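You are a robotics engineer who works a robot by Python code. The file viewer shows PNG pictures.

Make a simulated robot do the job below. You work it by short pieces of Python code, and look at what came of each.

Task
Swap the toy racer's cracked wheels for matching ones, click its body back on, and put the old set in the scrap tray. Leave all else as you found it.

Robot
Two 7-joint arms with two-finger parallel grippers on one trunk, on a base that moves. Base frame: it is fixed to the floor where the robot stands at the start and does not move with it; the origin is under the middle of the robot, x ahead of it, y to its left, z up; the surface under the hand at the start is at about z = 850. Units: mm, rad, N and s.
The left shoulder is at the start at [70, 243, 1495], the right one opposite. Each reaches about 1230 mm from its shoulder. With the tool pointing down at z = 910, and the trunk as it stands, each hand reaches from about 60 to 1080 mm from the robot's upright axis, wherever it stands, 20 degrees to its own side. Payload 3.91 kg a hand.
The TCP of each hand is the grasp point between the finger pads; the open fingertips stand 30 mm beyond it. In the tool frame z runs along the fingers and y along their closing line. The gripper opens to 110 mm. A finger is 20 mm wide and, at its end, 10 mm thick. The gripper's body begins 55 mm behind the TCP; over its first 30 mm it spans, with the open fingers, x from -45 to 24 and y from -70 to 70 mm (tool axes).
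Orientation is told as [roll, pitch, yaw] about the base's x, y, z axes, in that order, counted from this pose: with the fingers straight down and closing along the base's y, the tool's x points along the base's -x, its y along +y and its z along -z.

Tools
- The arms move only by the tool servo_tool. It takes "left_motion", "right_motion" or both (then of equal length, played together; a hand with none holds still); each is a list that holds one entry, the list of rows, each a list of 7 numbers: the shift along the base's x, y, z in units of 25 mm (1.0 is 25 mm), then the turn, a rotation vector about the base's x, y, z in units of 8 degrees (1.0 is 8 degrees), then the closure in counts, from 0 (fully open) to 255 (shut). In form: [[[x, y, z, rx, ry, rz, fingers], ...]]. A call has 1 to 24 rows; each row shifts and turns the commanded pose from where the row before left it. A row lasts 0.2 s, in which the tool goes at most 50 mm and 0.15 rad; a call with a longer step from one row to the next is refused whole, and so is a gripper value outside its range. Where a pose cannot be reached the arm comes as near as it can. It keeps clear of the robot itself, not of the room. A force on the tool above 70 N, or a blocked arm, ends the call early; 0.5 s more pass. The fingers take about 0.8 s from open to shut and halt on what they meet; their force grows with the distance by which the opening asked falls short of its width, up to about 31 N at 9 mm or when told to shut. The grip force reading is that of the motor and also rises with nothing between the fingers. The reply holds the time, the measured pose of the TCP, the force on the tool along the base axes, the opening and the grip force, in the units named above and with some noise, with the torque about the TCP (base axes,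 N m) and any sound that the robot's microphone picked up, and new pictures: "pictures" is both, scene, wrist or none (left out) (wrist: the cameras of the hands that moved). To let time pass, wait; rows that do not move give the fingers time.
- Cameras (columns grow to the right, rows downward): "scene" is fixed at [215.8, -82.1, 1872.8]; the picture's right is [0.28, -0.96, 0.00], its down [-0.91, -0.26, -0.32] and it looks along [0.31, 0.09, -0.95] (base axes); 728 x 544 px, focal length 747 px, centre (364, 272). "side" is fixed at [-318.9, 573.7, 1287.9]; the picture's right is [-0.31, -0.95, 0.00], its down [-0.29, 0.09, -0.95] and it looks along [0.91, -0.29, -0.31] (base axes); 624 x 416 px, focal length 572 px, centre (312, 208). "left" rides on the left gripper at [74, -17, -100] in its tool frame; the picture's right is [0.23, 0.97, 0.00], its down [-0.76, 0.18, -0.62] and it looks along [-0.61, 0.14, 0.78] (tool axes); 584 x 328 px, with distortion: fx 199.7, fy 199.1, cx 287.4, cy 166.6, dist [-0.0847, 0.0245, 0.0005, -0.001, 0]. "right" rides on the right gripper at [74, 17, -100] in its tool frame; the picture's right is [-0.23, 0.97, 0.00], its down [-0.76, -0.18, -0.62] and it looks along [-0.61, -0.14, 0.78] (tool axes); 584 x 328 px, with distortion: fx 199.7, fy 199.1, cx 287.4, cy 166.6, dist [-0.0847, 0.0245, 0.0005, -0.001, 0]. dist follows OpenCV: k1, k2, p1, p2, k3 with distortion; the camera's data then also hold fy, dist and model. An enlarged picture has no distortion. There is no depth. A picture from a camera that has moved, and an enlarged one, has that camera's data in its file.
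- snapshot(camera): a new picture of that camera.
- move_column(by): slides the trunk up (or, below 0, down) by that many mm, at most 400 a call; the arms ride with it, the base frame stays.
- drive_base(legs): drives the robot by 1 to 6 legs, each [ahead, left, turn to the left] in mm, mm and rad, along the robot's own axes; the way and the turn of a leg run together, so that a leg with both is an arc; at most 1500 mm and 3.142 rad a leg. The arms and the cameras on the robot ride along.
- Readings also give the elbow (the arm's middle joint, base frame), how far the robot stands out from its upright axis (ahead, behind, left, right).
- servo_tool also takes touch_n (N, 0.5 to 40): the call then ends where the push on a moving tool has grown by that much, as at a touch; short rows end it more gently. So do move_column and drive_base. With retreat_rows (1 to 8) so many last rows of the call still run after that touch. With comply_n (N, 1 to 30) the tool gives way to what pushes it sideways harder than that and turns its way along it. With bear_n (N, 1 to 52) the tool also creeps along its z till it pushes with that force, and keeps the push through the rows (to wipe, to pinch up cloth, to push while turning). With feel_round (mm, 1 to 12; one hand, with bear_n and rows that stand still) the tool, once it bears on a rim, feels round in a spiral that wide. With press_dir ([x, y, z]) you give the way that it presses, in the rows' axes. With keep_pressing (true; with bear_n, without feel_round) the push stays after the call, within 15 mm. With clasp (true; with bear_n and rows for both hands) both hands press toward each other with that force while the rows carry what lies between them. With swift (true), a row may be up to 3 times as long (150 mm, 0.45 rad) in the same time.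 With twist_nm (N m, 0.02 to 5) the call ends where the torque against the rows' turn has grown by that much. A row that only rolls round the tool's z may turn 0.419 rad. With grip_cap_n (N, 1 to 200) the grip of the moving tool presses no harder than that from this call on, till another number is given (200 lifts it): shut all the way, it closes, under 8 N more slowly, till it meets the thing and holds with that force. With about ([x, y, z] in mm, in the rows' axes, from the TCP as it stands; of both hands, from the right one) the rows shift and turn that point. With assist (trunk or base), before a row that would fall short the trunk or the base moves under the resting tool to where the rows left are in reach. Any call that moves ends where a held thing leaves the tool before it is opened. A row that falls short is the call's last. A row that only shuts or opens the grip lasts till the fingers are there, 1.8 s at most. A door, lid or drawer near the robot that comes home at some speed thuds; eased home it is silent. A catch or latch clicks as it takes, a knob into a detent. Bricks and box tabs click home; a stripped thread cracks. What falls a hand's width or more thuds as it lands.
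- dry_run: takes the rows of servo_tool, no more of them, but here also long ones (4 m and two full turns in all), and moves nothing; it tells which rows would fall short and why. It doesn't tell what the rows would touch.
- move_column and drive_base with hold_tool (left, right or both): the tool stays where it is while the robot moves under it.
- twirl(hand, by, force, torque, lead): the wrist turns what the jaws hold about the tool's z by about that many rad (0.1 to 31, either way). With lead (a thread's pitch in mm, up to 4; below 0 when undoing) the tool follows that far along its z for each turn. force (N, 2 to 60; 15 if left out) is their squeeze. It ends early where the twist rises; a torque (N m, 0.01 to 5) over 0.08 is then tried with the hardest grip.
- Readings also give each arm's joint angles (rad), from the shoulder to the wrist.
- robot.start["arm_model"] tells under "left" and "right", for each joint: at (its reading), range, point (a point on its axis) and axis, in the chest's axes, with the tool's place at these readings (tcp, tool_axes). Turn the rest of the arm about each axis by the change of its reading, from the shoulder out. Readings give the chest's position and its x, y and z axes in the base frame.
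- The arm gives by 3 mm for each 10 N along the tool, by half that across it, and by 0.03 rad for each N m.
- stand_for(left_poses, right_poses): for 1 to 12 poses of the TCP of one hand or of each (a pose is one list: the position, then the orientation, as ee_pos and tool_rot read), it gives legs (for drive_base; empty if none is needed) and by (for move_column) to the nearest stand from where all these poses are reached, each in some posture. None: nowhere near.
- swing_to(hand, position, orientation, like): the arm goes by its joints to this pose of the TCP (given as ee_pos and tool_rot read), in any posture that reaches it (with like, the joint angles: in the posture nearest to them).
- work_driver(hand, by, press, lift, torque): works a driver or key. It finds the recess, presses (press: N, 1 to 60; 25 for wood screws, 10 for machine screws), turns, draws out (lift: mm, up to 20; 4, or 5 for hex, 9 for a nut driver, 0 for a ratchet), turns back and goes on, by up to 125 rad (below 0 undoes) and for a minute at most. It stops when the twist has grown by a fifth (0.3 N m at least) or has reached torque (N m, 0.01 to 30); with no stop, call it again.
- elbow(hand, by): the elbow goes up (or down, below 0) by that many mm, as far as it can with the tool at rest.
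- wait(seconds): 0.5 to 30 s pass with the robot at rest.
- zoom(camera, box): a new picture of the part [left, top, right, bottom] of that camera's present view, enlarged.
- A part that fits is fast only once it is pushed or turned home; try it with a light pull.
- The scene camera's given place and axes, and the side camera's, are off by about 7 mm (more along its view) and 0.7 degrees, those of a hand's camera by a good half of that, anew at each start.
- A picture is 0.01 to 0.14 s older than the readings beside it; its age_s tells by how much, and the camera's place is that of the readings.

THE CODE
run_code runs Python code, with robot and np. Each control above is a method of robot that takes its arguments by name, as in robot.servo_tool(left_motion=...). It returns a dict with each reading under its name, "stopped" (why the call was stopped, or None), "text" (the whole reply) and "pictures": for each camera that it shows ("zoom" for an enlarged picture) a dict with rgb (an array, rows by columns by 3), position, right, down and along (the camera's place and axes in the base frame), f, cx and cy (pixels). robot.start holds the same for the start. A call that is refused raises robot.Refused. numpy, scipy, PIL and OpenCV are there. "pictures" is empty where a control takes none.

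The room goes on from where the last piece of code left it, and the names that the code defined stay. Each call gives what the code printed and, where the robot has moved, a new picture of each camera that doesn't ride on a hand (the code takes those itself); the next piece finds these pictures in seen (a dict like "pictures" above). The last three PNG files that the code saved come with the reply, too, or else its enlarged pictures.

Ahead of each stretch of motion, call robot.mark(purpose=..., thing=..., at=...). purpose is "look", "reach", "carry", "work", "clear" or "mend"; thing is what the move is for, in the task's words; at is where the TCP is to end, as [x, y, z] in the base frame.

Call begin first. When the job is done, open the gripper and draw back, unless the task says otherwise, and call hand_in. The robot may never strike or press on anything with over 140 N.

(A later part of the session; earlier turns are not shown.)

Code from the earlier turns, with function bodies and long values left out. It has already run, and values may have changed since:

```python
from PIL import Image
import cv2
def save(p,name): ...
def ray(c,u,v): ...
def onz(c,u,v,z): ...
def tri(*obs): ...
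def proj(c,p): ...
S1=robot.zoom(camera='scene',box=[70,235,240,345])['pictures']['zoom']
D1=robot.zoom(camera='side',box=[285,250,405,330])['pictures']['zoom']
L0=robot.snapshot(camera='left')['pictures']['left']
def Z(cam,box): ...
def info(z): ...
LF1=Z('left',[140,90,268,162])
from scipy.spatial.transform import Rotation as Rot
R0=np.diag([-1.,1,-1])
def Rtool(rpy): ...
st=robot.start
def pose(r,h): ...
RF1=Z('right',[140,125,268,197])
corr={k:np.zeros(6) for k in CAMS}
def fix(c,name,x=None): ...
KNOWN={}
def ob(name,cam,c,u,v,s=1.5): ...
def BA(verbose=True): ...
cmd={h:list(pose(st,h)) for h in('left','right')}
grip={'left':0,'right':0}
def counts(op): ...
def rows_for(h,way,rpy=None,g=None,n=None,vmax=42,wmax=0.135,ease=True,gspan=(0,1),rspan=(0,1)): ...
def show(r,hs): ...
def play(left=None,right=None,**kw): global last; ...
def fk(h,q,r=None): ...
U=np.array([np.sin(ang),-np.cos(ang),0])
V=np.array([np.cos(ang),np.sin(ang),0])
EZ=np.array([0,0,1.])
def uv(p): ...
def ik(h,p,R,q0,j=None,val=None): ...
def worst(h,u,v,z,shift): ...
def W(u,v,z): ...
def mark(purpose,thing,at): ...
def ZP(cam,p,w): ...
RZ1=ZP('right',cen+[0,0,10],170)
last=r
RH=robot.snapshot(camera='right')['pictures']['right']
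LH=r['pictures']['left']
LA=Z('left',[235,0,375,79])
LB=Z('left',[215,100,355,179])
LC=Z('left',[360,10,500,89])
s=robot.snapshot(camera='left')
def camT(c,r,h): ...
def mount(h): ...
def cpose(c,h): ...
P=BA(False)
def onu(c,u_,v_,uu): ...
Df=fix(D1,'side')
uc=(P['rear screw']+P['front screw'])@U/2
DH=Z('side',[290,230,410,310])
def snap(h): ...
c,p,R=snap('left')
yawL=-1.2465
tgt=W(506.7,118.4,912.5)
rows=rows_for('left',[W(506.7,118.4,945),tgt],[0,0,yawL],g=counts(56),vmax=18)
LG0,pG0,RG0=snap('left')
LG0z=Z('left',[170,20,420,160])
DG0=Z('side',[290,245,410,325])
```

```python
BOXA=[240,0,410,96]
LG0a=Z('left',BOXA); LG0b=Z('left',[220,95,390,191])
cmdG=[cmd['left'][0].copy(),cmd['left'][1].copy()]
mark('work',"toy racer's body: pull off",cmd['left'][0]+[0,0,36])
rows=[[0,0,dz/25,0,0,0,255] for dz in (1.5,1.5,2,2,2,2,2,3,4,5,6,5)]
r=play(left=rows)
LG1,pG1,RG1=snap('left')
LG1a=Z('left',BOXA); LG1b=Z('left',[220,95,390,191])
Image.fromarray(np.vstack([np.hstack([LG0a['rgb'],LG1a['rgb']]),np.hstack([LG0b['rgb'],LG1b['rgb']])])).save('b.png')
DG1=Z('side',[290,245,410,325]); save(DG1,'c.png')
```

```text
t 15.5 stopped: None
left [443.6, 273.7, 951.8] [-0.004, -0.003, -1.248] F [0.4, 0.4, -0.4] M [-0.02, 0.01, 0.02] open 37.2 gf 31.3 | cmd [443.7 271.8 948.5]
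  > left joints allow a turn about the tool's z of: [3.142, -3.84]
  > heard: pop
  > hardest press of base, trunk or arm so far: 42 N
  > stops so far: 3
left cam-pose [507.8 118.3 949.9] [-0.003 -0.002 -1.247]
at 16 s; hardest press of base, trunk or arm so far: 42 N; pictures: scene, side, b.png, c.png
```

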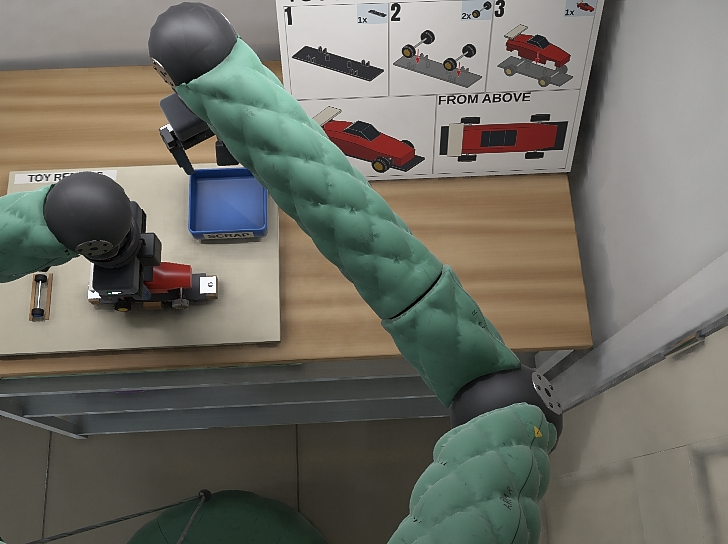

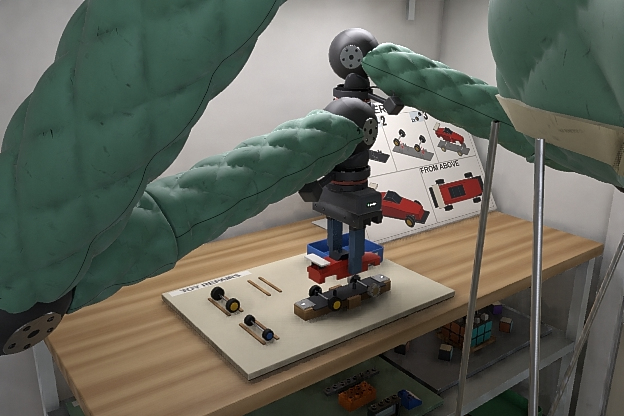

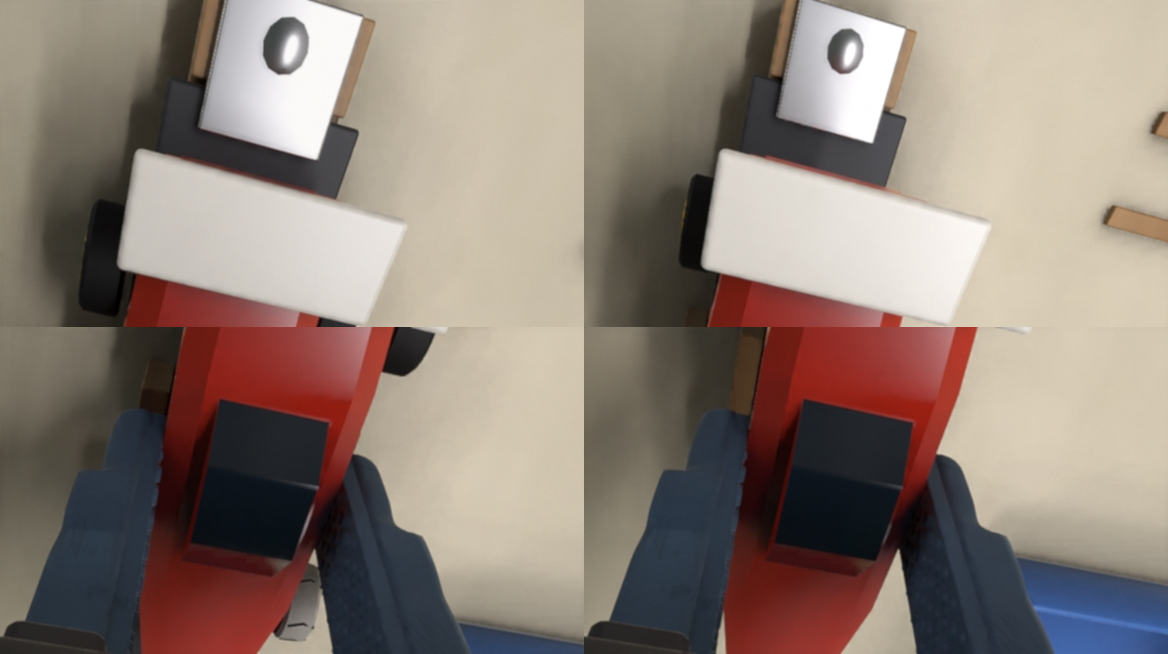

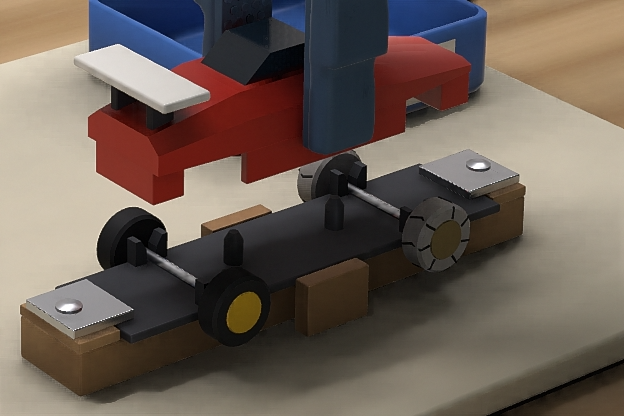

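```python
yawR=yawL+np.pi
c,p,R=snap('right'); cmd['right']=[p,R]
n=14
rl=rows_for('left',[W(507,140,985),W(495,450,990)],n=n)
rr=rows_for('right',[W(525,68,1000),W(507,78.3,942)],[0,0,yawR],g=counts(82),n=n,gspan=(.4,.65))
print(robot.dry_run(left_motion=[rl],right_motion=[rr])['text'],np.abs(np.array(rl)[:,:3]).max()*25)
mark('reach','cracked wheels (the other hand holds the body aside)',W(507,78.3,903))
r=play(left=rl,right=rr); print(r['right_joint angles'],uv(r['left_elbow']),uv(r['right_elbow']),r['chest position'])
RH1,p,R=snap('right'); save(RH1,'a.png')
RA=Z('right',[195,70,385,177]); save(RA,'b.png')
DH2=Z('side',[290,240,410,320]); save(DH2,'c.png')
```

```text
right cam-pose [ 649.7   -6.  1044.1] [-0.025 -0.024  0.809]
every row is in reach 29.834487443089586
t 19.5 stopped: None
left [327.2, 585.2, 990.2] [-0.004, -0.003, -1.248] F [-0.4, 0.3, -0.8] M [0.0, -0.02, 0.01] open 37.2 gf 30.8 | cmd [328.3 582.9 990. ]
right [456.7, 234.4, 942.4] [-0.001, 0.003, 1.9] F [0.3, -0.5, -0.3] M [0.0, 0.02, 0.0] open 81.9 gf 0.0 | cmd [456.6 233.9 942. ]
  > left joints allow a turn about the tool's z of: [2.618, -4.363]
  > right joints allow a turn about the tool's z of: [3.84, -3.142]
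  > hardest press of base, trunk or arm so far: 42 N
  > stops so far: 3
[0.763, 0.367, -1.457, 1.943, 0.794, -1.646, -0.398] [ 331.9  854.3 1438.5] [ 283.6 -375.2 1121.4] [-35.1, 137.8, 1493.8]
right cam-pose [505.5  78.6 942.8] [-0.001  0.002  1.899]
at 19 s; hardest press of base, trunk or arm so far: 42 N; pictures: scene, side, a.png, b.png, c.png
```

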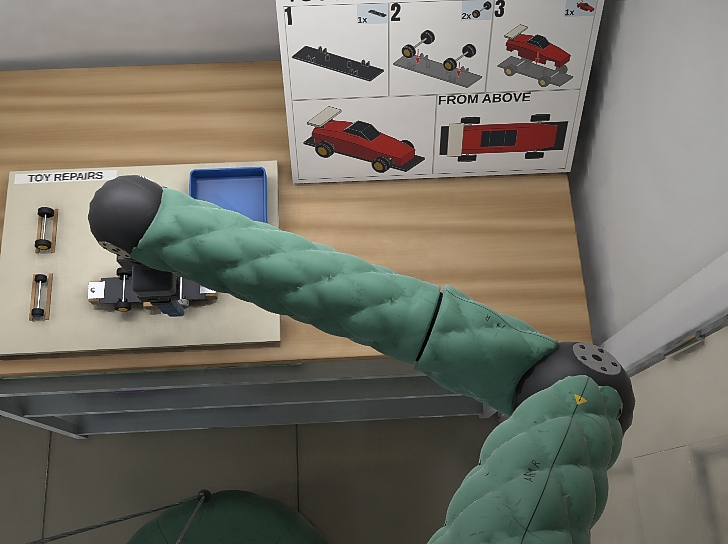

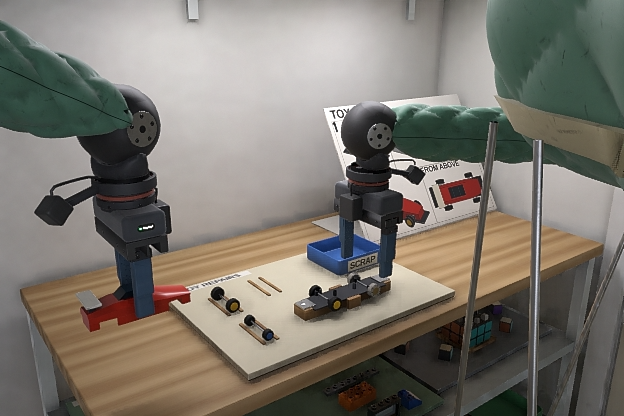

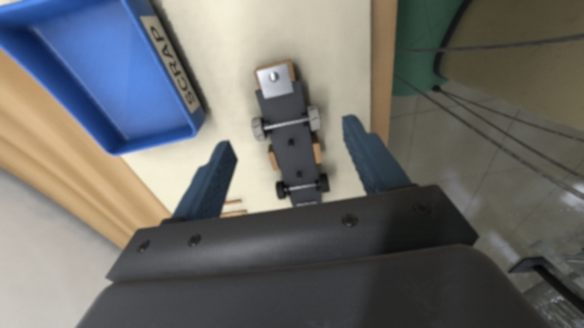

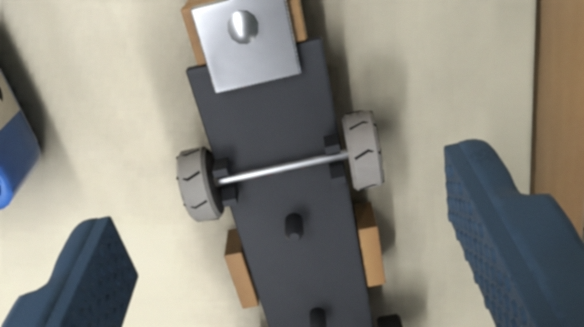

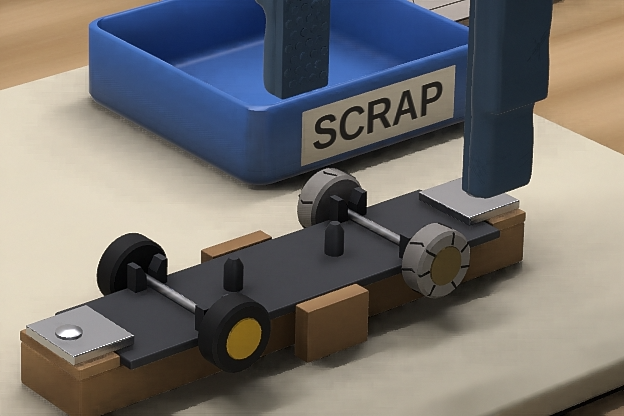

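```python
p,R=cpose(RA,'right')
for (sx,sy),u,v in(((1,-1),110,217),((-1,-1),138,275),((1,1),444,147),((-1,1),448,218)):
    KNOWN[('r2',sx,sy)]=p+R@np.array([9.5*sx,41*sy,30]); ob(('r2',sx,sy),'right',RA,u,v,1.5)
ob(('r2',-1,-1),'side',DH2,279,97,3); ob(('r2',1,-1),'side',DH2,328,85,3)
ob('front screw','right',RA,242,27)
for n,a,b,c in(('fp far-rear',(216,92),(418,190),(557,217)),('fp near-rear',(301,72),(481,220),(556,287)),('ch near-front',(321,39),(499,231),(579,307))):
    ob(n,'right',RA,*a); ob(n,'side',DH2,*b,2); ob(n,'scene',S1,*c,2)
ob('fp far-front','right',RA,192,9); ob('fp far-front','scene',S1,624,215,2)
ob('ch far-front','right',RA,187,68); ob('ch far-front','scene',S1,580,201,2)
P=BA(False); print(corr)
for n in P: print(n,uv(P[n]),(R.T@(P[n]-p)).round(1))
for k in(('r2',1,-1),('r2',-1,-1),('r2',1,1),('r2',-1,1)): print(proj(fix(RA,'right'),KNOWN[k]),proj(fix(DH2,'side'),KNOWN[k]))
RB=Z('right',[238,97,336,152])
def draw_set(c,cam,ctr,yaw=0,rad=11,half=29.5,wid=9.5,col=(0,255,0),k=2):
    cf=fix(c,cam); im=cv2.resize(c['rgb'],None,fx=k,fy=k,interpolation=cv2.INTER_CUBIC)
    a=U*np.cos(yaw)+V*np.sin(yaw); b=np.cross(EZ,a)
    def pl(ps): cv2.polylines(im,[np.array([(proj(cf,q)*k*16) for q in ps]).round().astype(np.int32)],False,col,1,cv2.LINE_AA,4)
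    for s_ in(-half,-half+wid,half-wid,half):
        pl([ctr+a*s_+rad*(b*np.cos(t)+EZ*np.sin(t)) for t in np.linspace(0,2*np.pi,50)])
    pl([ctr-a*(half-wid),ctr+a*(half-wid)])
    return im
a1=onz(fix(RA,'right'),219,182,878.5); a2=onz(fix(RA,'right'),346,155,878.5); print(uv(a1),uv(a2))
ctr=(a1+a2)/2; print((R.T@(ctr-p)))
Image.fromarray(draw_set(RB,'right',ctr)).save('a.png'); Image.fromarray(draw_set(DH2,'side',ctr)).save('b.png')
```

```text
{'scene': array([-1.539, -3.625,  4.906,  0.001,  0.015,  0.003]), 'side': array([-1.201, -0.634, -2.59 , -0.005,  0.001, -0.008]), 'left': array([-2.596,  3.323, -3.058,  0.012, -0.002,  0.003]), 'right': array([ 0.933, -0.779,  2.523,  0.007,  0.   , -0.002])}
rear screw [506.  200.2 882.1] [-121.6   -1.5   60.5]
front screw [506.5  39.9 883.2] [38.6 -0.6 59.7]
rear hub [476.6 158.9 880.3] [-80.7  28.3  62.4]
front hub [476.6  80.  880.9] [-1.7 29.  61.8]
six [486.5 119.7 890. ] [-41.3  18.7  52.7]
spoiler rear-far [527.9 182.8 912.2] [-104.1  -23.2   30.5]
spoiler front-far [527.9 166.7 913. ] [-87.9 -23.1  29.6]
spoiler rear-near [484.4 182.7 912.6] [-104.3   20.2   30.1]
spoiler front-near [484.8 166.  913. ] [-87.6  20.   29.7]
roof rear far [517.2 136.4 912. ] [-57.7 -12.1  30.8]
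roof front far [516.5 118.4 913.8] [-39.8 -11.3  29. ]
roof rear near [496.4 135.9 912.5] [-57.5   8.6  30.2]
roof front near [496.1 118.1 913.6] [-39.6   9.1  29.1]
yhub [575.6 279.6 872. ] [-200.6  -71.7   70.6]
bhub [476.2 278.6 868.6] [-200.4   27.7   73.9]
rail1 near [591.8 205.9 862.9] [-126.7  -87.3   79.8]
rail2 near [591.8 184.  863.2] [-104.8  -87.1   79.5]
rail1 far [658.8 206.4 863. ] [-126.7 -154.3   79.8]
rail2 far [658.7 184.6 863. ] [-104.9 -154.    79.8]
fp far-rear [517.8  54.3 883.1] [ 24.3 -12.1  59.7]
fp near-rear [494.2  54.  882.4] [24.4 11.6 60.4]
ch near-front [487.9  47.9 879.2] [30.5 17.9 63.6]
fp far-front [517.6  33.2 883.5] [ 45.4 -11.6  59.4]
ch far-front [523.8  47.2 880.9] [ 31.4 -18.   62. ]
[111.191 216.727] [327.772  86.294]
[139.444 276.475] [282.231 100.093]
[443.09  147.444] [505.343 174.171]
[447.684 217.255] [458.754 190.02 ]
[525.5  82.2 878.5] [486.4  81.8 878.5]
[-3.52  -0.4   64.294]
at 19 s; hardest press of base, trunk or arm so far: 42 N; pictures: a.png, b.png
```

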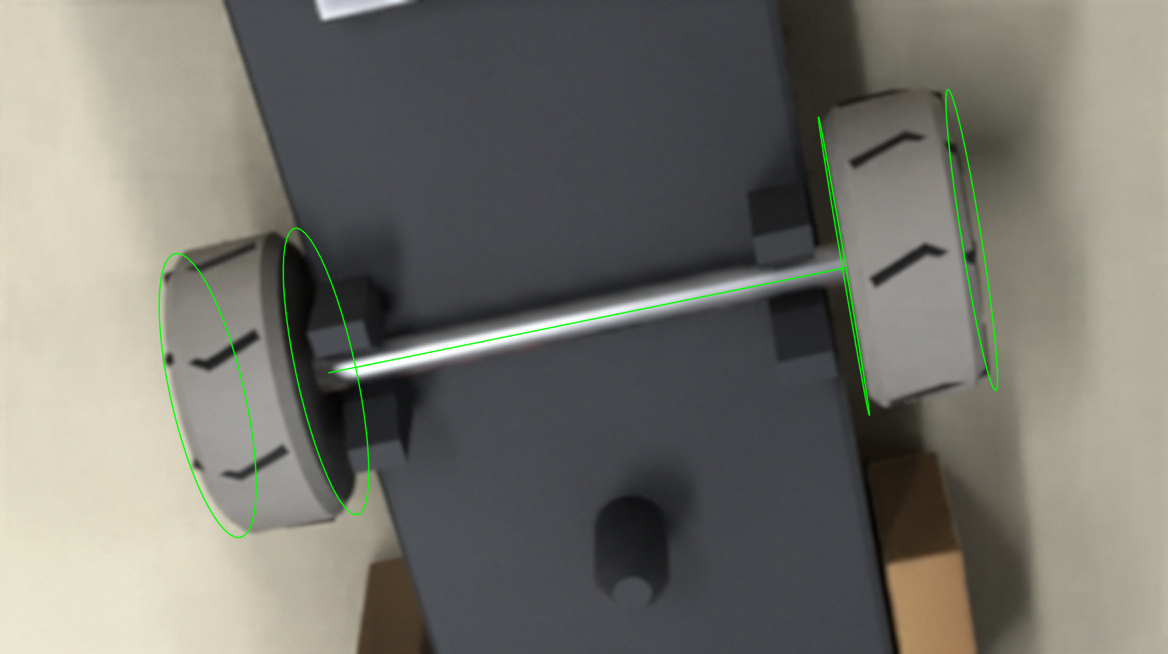

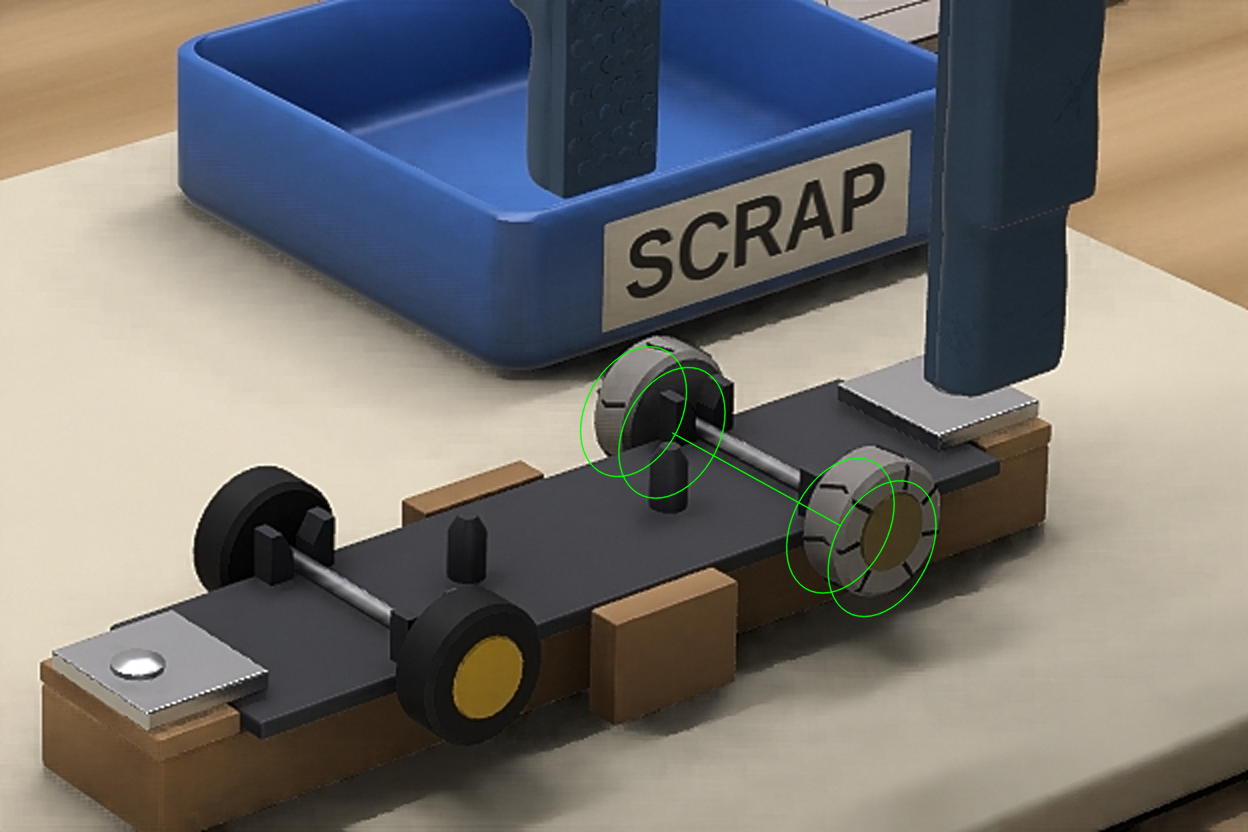

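```python
for z in(880.5,881.3,882):
    a1=onz(fix(RA,'right'),219,181.5,z); a2=onz(fix(RA,'right'),346,154.5,z); print(z,uv((a1+a2)/2),proj(fix(DH2,'side'),(a1+a2)/2-U*29.3)*2)
c,p,R=snap('right'); cmd['right']=[p,R]
yawR=1.895
tgt=W(506.3,80.1,904.5)
mark('reach','cracked wheels',tgt)
rows=rows_for('right',[W(506.3,80.1,925),tgt],[0,0,yawR],g=counts(72),vmax=12)
rows.append([0,0,0,0,0,0,255])
r=play(right=rows)
RG0,pR0,RR0=snap('right'); save(RG0,'a.png')
BOXR=[205,45,375,141]; BOXR2=[215,90,365,174]
RG0a=Z('right',BOXR); RG0b=Z('right',BOXR2); RG0c=Z('right',[160,25,420,171])
Image.fromarray(np.vstack([RG0c['rgb'],RG0b['rgb']])).save('b.png')
DR0=Z('side',[325,250,429,319]); save(DR0,'c.png')
```

```text
880.5 [505.7  80.9 880.5] [888.117 534.654]
881.3 [505.6  80.6 881.3] [890.57  529.477]
882 [505.5  80.2 882. ] [892.718 524.946]
right cam-pose [505.5  78.6 942.8] [-0.001  0.002  1.899]
t 21.3 stopped: None
right [455.3, 235.0, 905.2] [0.005, -0.004, 1.891] F [0.0, -1.1, 0.2] M [-0.01, -0.03, -0.02] open 57.3 gf 31.3 | cmd [455.4 235.3 904.5]
  > right joints allow a turn about the tool's z of: [3.84, -3.142]
  > hardest press of base, trunk or arm so far: 42 N
  > stops so far: 3
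right cam-pose [505.7  80.9 905.7] [ 0.004 -0.006  1.893]
at 21 s; hardest press of base, trunk or arm so far: 42 N; pictures: scene, side, a.png, b.png, c.png
```

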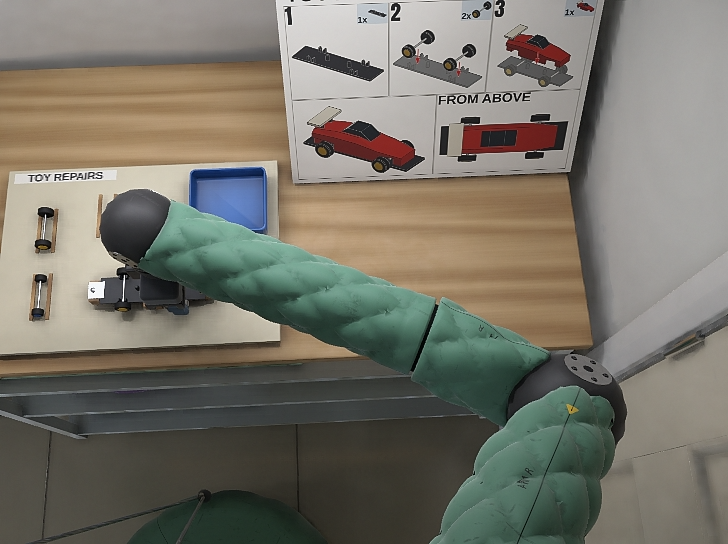

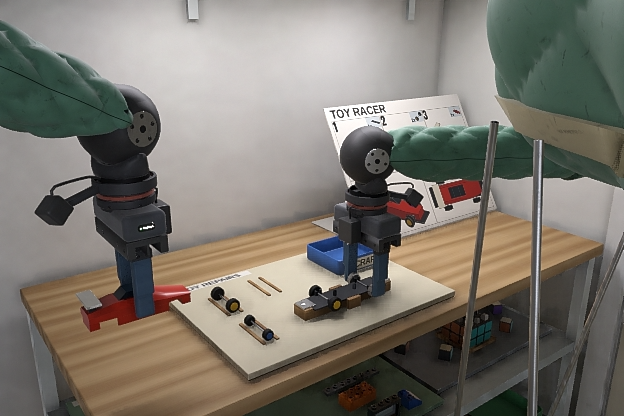

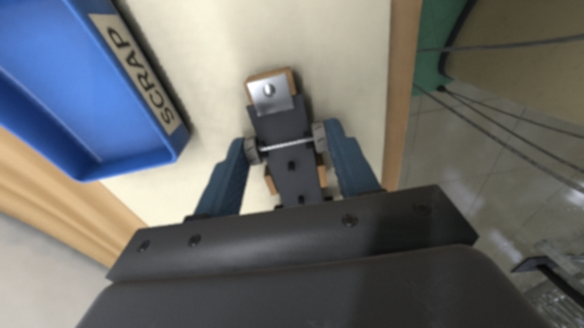

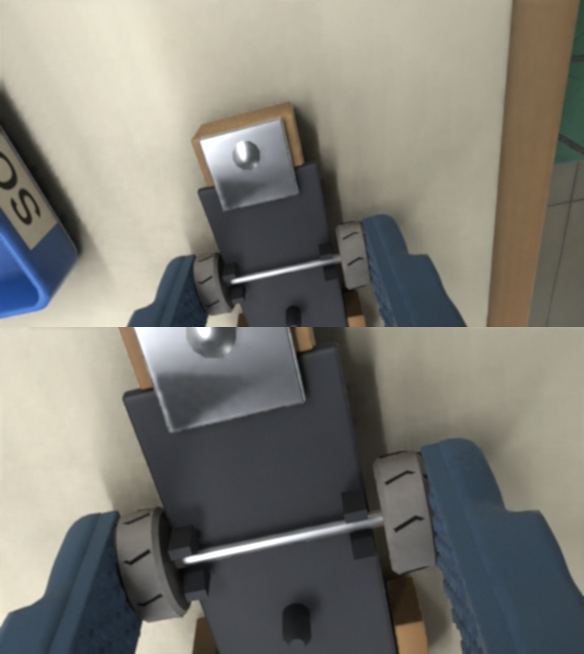

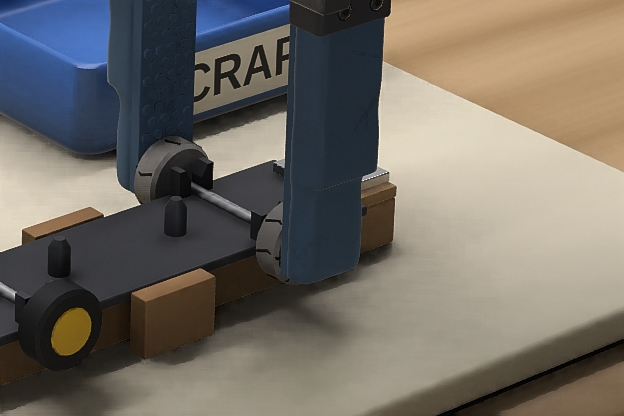

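```python
cmdR=[cmd['right'][0].copy(),cmd['right'][1].copy()]
mark('work','cracked wheels: pull out of the clips',cmd['right'][0]+[0,0,30])
rows=[[0,0,dz/25,0,0,0,255] for dz in (1.5,2,2,2,2,2.5,3,5,5,5)]
r=play(right=rows)
RG1,pR1,RR1=snap('right')
RG1a=Z('right',BOXR); RG1b=Z('right',BOXR2)
Image.fromarray(np.vstack([RG0b['rgb'],RG1b['rgb']])).save('b.png')
DR1=Z('side',[325,250,429,319]); save(DR1,'c.png')
```

```text
t 23.8 stopped: None
right [456.5, 232.9, 935.8] [0.005, -0.004, 1.891] F [0.5, 0.2, 0.6] M [-0.03, 0.02, 0.03] open 57.3 gf 31.1 | cmd [455.4 235.3 934.5]
  > right joints allow a turn about the tool's z of: [3.84, -3.142]
  > hardest press of base, trunk or arm so far: 42 N
  > stops so far: 3
right cam-pose [506.4  79.1 935.9] [ 0.005 -0.005  1.89 ]
at 24 s; hardest press of base, trunk or arm so far: 42 N; pictures: scene, side, b.png, c.png
```

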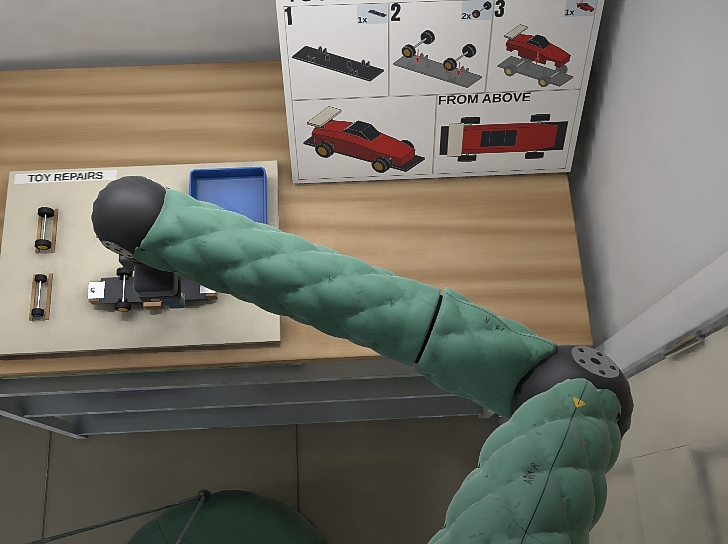

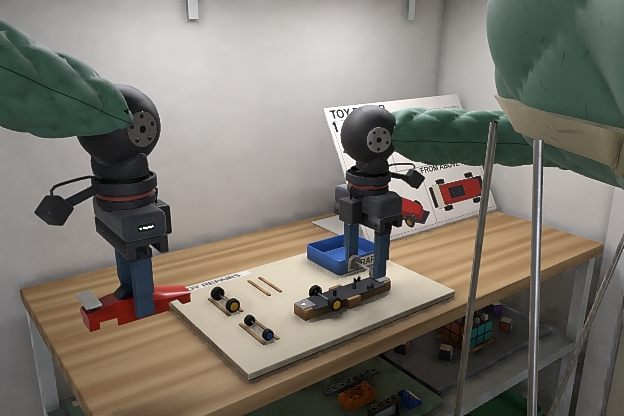

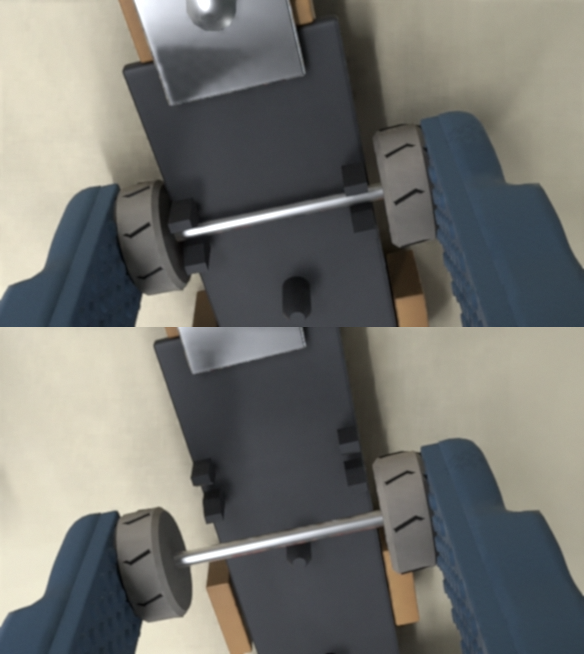

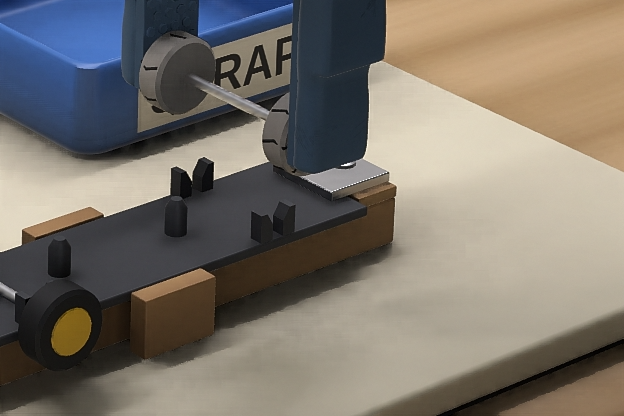

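```python
tgt=W(625.3,195.2,904)
mark('carry','old wheel set: rest it on the empty rails',W(625.3,195.2,896))
rows=rows_for('right',[W(560,132,948),W(625.3,195.2,940),tgt],vmax=32)
r=play(right=rows); print(uv(r['right_elbow']))
c,p,R=snap('right'); save(c,'a.png')
RC=Z('right',[200,95,380,196]); save(RC,'b.png')
DC=Z('side',[200,245,320,325]); save(DC,'c.png')
for n in('rail1 near','rail2 near','rail1 far','rail2 far','yhub'): print(n,proj(fix(RC,'right'),P[n]))
```

```text
t 25.8 stopped: None
right [532.2, 378.2, 901.4] [0.0, -0.002, 1.893] F [-0.5, 0.1, 0.1] M [0.04, 0.0, 0.0] open 57.3 gf 31.2 | cmd [532.1 382.  904. ]
  > right joints allow a turn about the tool's z of: [2.618, -2.793]
  > hardest press of base, trunk or arm so far: 42 N
  > stops so far: 3
[ 358.  -238.8 1119. ]
right cam-pose [623.5 194.7 902.3] [-0.002 -0.004  1.891]
rail1 near [413.3   141.461]
rail2 near [404.072  59.971]
rail1 far [159.025 192.883]
rail2 far [128.583 120.935]
yhub [495.169 352.246]
at 26 s; hardest press of base, trunk or arm so far: 42 N; pictures: scene, side, a.png, b.png, c.png
```

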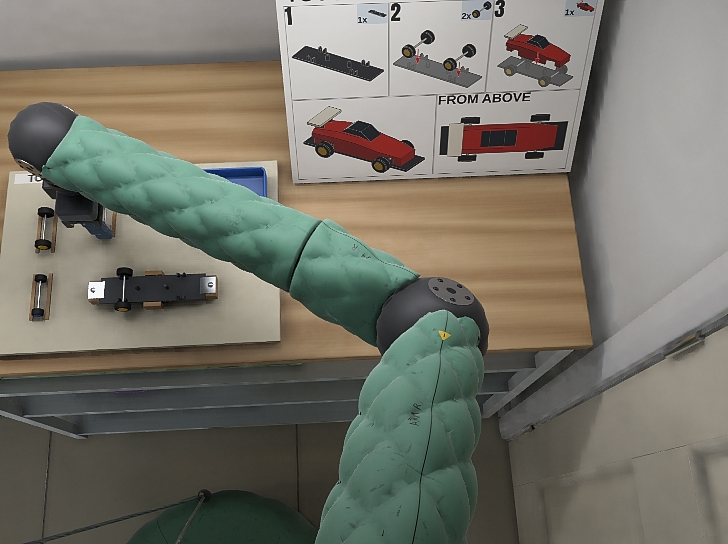

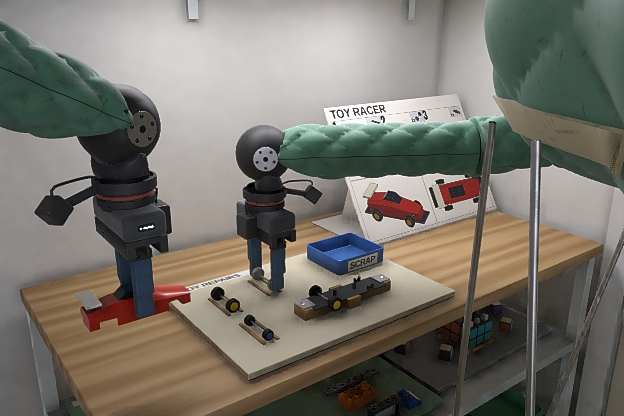

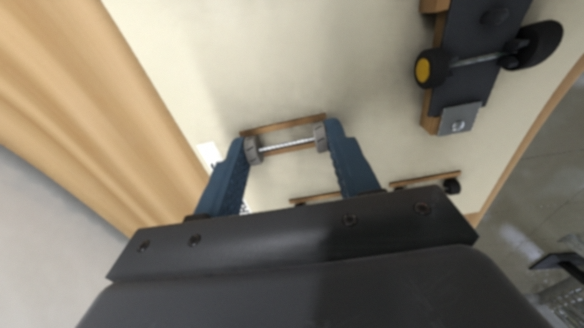

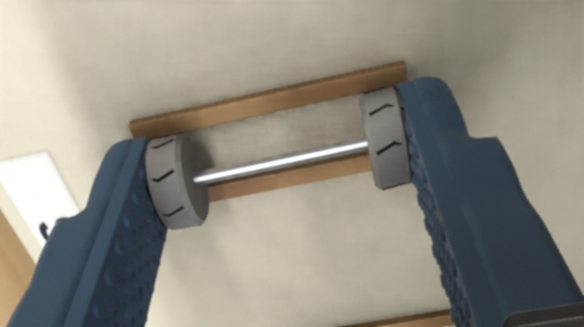

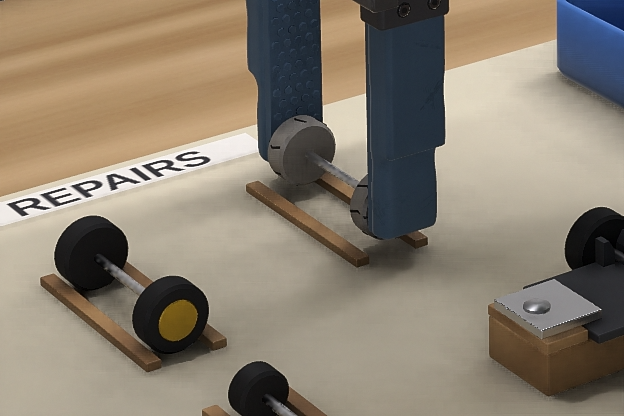

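```python
Df=fix(DC,'side')
for uu in(642,643.5,645): print(uv(onu(Df,306,153,uu)))
print('ref in clips',uv(onu(fix(DR1,'side'),182,74,526.2)),uv(pR1))
print('spare',uv(onu(Df,177,320,575.8)),uv(onu(Df,96,256,625)))
for n in('rail1 near','rail2 near','rail1 far'): print(proj(Df,P[n]))
Rf=fix(RC,'right')
print(uv(onz(Rf,404,71,863)),uv(onz(Rf,131,130,863)),uv(onz(Rf,290,178,863)))
print(uv(onz(Rf,197,180,877.7)),uv(onz(Rf,367,147,877.7)))
print(uv(onz(fix(c,'right'),458,126,882.5)),uv(P['rear screw']))
```

```text
[642.  195.9 877.8]
[643.5 195.  877. ]
[645.  194.1 876.2]
ref in clips [526.2  81.6 913.1] [506.4  79.1 935.9]
spare [575.8 280.  871.7] [625.  281.  872.5]
[362.704 260.17 ]
[421.552 240.818]
[253.036 184.161]
[592.1 186.7 863. ] [659.1 187.1 863. ] [624.  209.6 863. ]
[643.2 195.8 877.7] [603.5 195.8 877.7]
[506.2 203.2 882.5] [506.  200.2 882.1]
at 26 s; hardest press of base, trunk or arm so far: 42 N; pictures: none, as the robot has not moved
```

```python
def d_(du,dv,dz,g): 
    w=W(du,dv,dz)/25; return [float(w[0]),float(w[1]),float(w[2]),0,0,0,float(g)]
rows=[d_(1,1.6,-1.5,255),d_(.3,.8,-1.5,255),d_(0,0,-1.5,255),d_(0,0,-1.2,255),d_(0,0,-1,255),d_(0,0,-1,255)]
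r=play(right=rows,touch_n=2.5)
c,pS,RS=snap('right')
RC=Z('right',[200,95,380,196]); save(RC,'b.png')
DC=Z('side',[200,245,320,325]); save(DC,'c.png')
```

```text
t 27.5 stopped: stopped in row 6 (right hand): the force on the tool changed by as much as was asked; the commanded pose now lies on the row's line, as far along as the tool got
right [532.7, 383.0, 898.4] [-0.001, -0.002, 1.891] F [1.2, -0.2, 0.9] M [-0.02, 0.01, -0.1] open 57.3 gf 31.2 | cmd [532.7 383.  898.4]
  > right joints allow a turn about the tool's z of: [2.618, -2.793]
  > hardest press of base, trunk or arm so far: 42 N
  > stops so far: 3
  > stopped in row 6 (right hand): the force on the tool changed by as much as was asked; the commanded pose now lies on the row's line, as far along as the tool got
right cam-pose [624.8 197.5 899. ] [ 0.002 -0.002  1.89 ]
at 27 s; hardest press of base, trunk or arm so far: 42 N; pictures: scene, side, b.png, c.png
```

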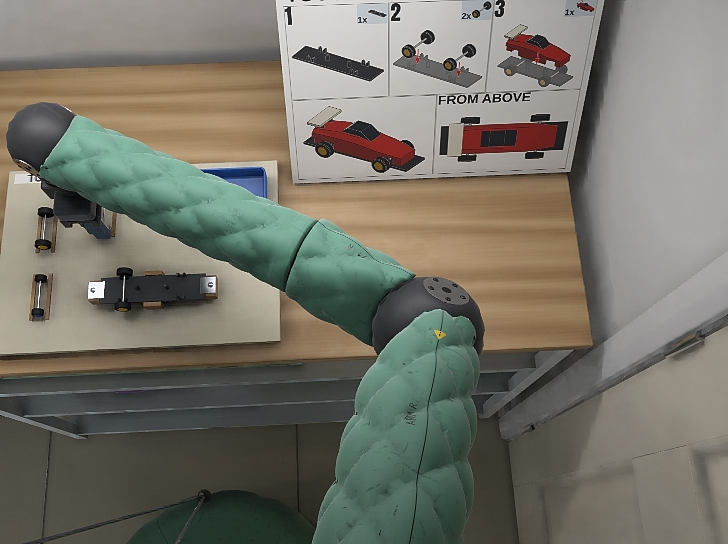

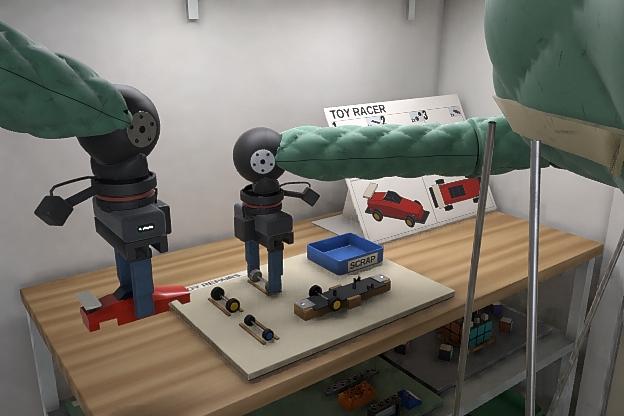

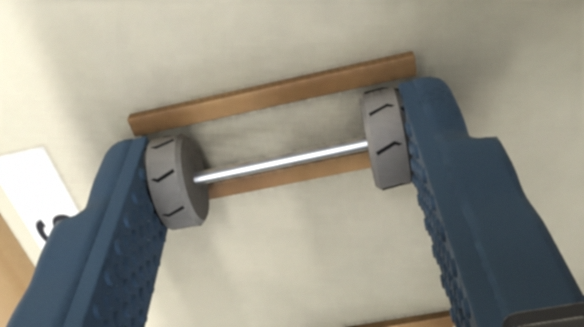

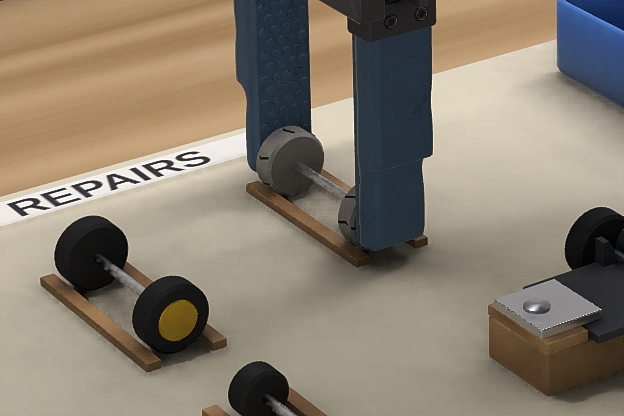

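```python
cmd['right']=[pS.copy(),Rtool([0,0,yawR])]
mark('reach','matching spare wheels (yellow hubs)',W(604.8,282.3,898.5))
g=counts(78); grip['right']=g
rows=[[0,0,0,0,0,0,g]]+rows_for('right',[W(624.8,200,930),W(608,270,933),W(604.8,282.3,922)],vmax=26)
r=play(right=rows); print(uv(r['right_elbow']))
c,p,R=snap('right'); save(c,'a.png')
RC=Z('right',[200,85,380,186]); save(RC,'b.png')
DC=Z('side',[185,245,305,325]); save(DC,'c.png')
```

```text
t 29.5 stopped: None
right [488.7, 458.9, 921.7] [0.001, -0.001, 1.891] F [0.3, -0.7, 0.0] M [0.0, 0.02, 0.01] open 78.1 gf 0.1 | cmd [485.2 458.3 922. ]
  > right joints allow a turn about the tool's z of: [1.92, -2.793]
  > hardest press of base, trunk or arm so far: 42 N
  > stops so far: 3
[ 377.1 -168.8 1118. ]
right cam-pose [606.9 282.7 922.7] [ 0.002 -0.     1.89 ]
at 29 s; hardest press of base, trunk or arm so far: 42 N; pictures: scene, side, a.png, b.png, c.png
```

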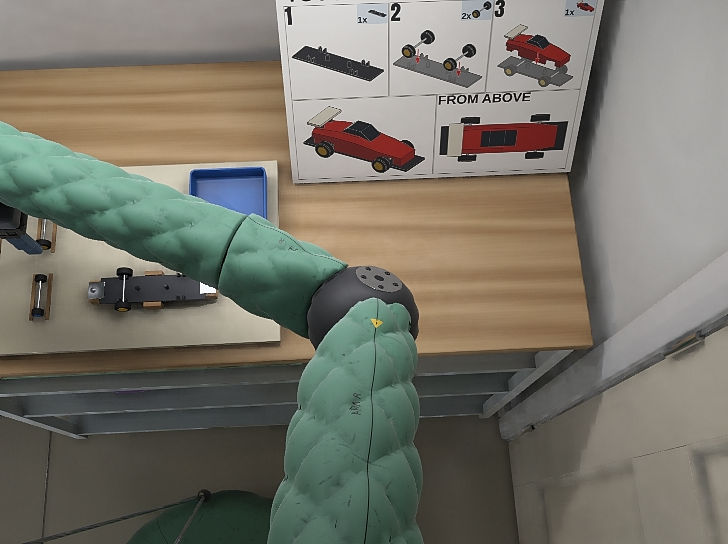

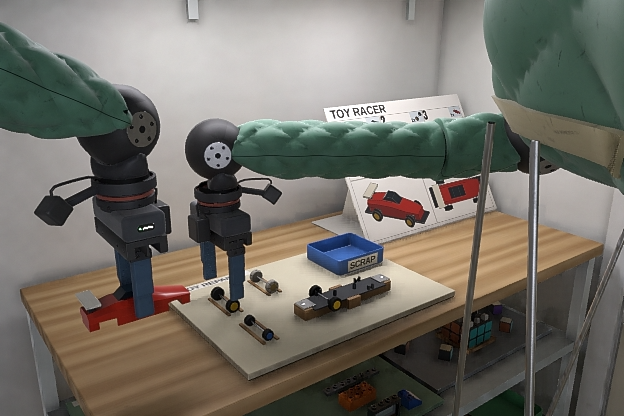

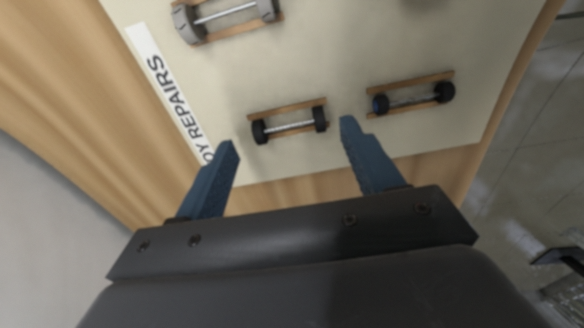

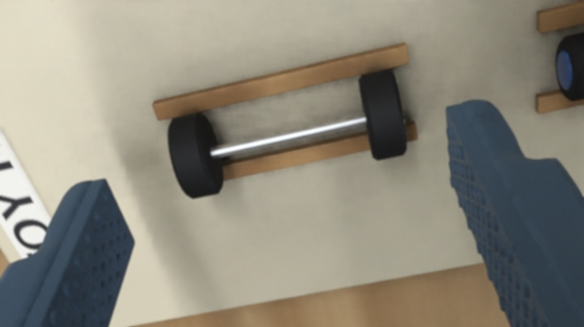

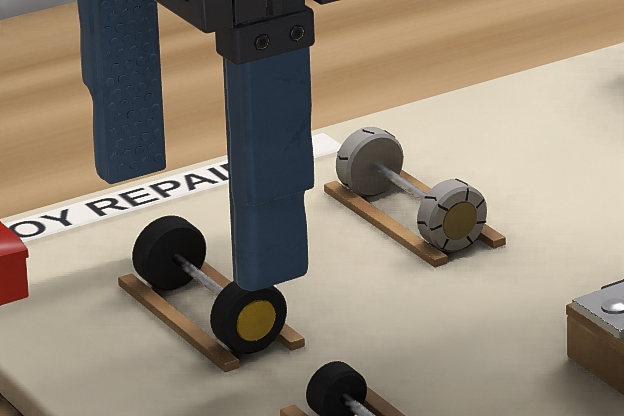

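```python
Rf=fix(RC,'right')
a1=onz(Rf,212,153,874); a2=onz(Rf,366,121,874); print(uv(a1),uv(a2))
# reference: old set in the grip
Rg=fix(RG1b,'right'); zz=pR1[2]-24.5
b1=onz(Rg,182,233,zz); b2=onz(Rg,382,192,zz); off=RR1.T@((b1+b2)/2-pR1); print(off,np.linalg.norm(b1-b2),np.linalg.norm(a1-a2))
tgt=(a1+a2)/2-Rtool([0,0,yawR])@off; print(uv(tgt))
assert np.linalg.norm(tgt-W(605,282.5,898.5))<4
cmd['right']=[p,R]
rows=rows_for('right',[tgt+[0,0,12],tgt],[0,0,yawR],g=counts(72),vmax=9)
rows.append([0,0,0,0,0,0,255])
r=play(right=rows)
c,pN,RN=snap('right')
RN0b=Z('right',BOXR2)
Image.fromarray(np.vstack([RG0b['rgb'],RN0b['rgb']])).save('b.png')
DC=Z('side',[185,245,305,325]); save(DC,'c.png')
```

```text
[624.5 281.3 874. ] [584.1 281.4 874. ]
[-0.401  0.648 24.506] 38.72940465537946 40.35036503346157
[604.9 281.  898.5]
t 31.3 stopped: None
right [484.9, 456.0, 898.3] [-0.002, 0.003, 1.9] F [-0.9, 0.6, 1.9] M [0.02, -0.03, 0.0] open 57.3 gf 30.6 | cmd [485.8 457.1 898.5]
  > right joints allow a turn about the tool's z of: [1.92, -2.793]
  > hardest press of base, trunk or arm so far: 42 N
  > stops so far: 3
right cam-pose [605.  282.2 897.6] [-0.001  0.002  1.901]
at 31 s; hardest press of base, trunk or arm so far: 42 N; pictures: scene, side, b.png, c.png
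```

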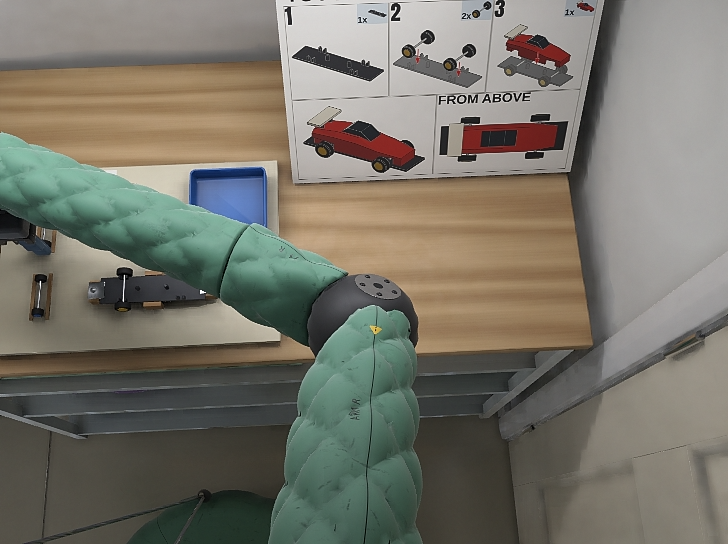

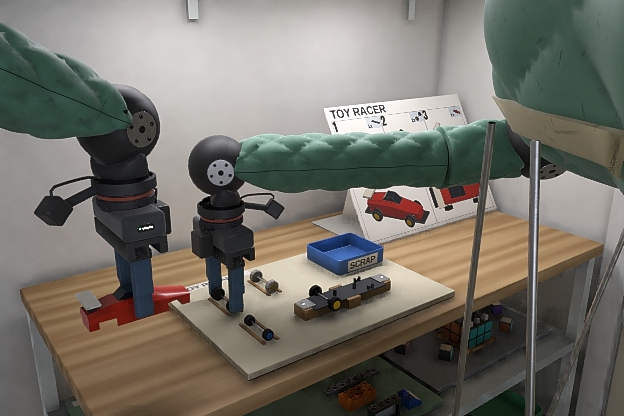

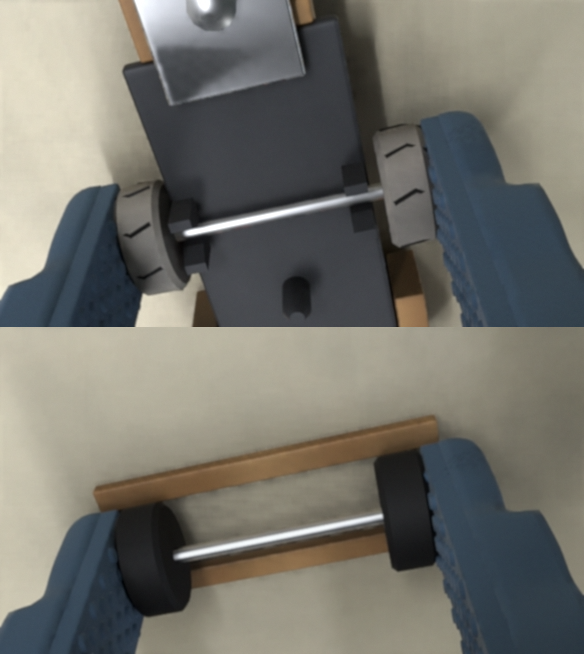

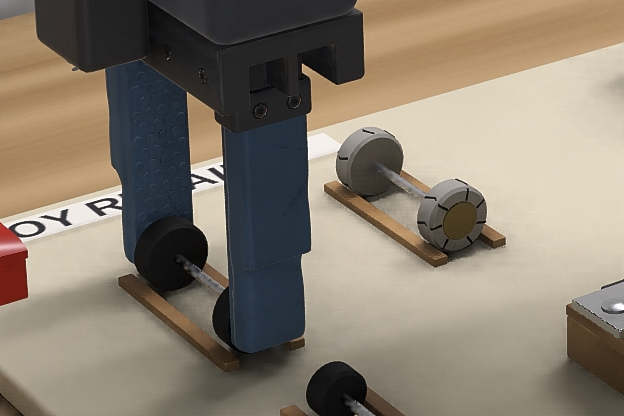

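```python
cmd['right']=[pN.copy(),Rtool([0,0,yawR])]
mark('carry','matching spare wheels: to the front clips',pR0)
tgt=W(505.8,81.2,919)
rows=rows_for('right',[W(605,280,945),W(510,88,950),tgt],vmax=36)
r=play(right=rows); print(uv(r['right_elbow']))
c,p,R=snap('right')
RN1a=Z('right',BOXR); RN1b=Z('right',BOXR2)
Image.fromarray(np.vstack([np.hstack([RG0a['rgb'],RN1a['rgb']]),np.hstack([RG0b['rgb'],RN1b['rgb']])])).save('b.png')
DN1=Z('side',[325,250,429,319]); save(DN1,'c.png')
```

```text
t 33.7 stopped: None
right [455.3, 232.9, 917.5] [-0.001, 0.003, 1.9] F [0.4, -0.3, 0.0] M [0.0, -0.04, 0.0] open 57.3 gf 30.9 | cmd [454.6 236.2 919. ]
  > right joints allow a turn about the tool's z of: [3.84, -3.142]
  > hardest press of base, trunk or arm so far: 42 N
  > stops so far: 3
[ 273.2 -373.6 1114.5]
right cam-pose [504.1  78.8 917.3] [-0.001  0.001  1.898]
at 34 s; hardest press of base, trunk or arm so far: 42 N; pictures: scene, side, b.png, c.png
```

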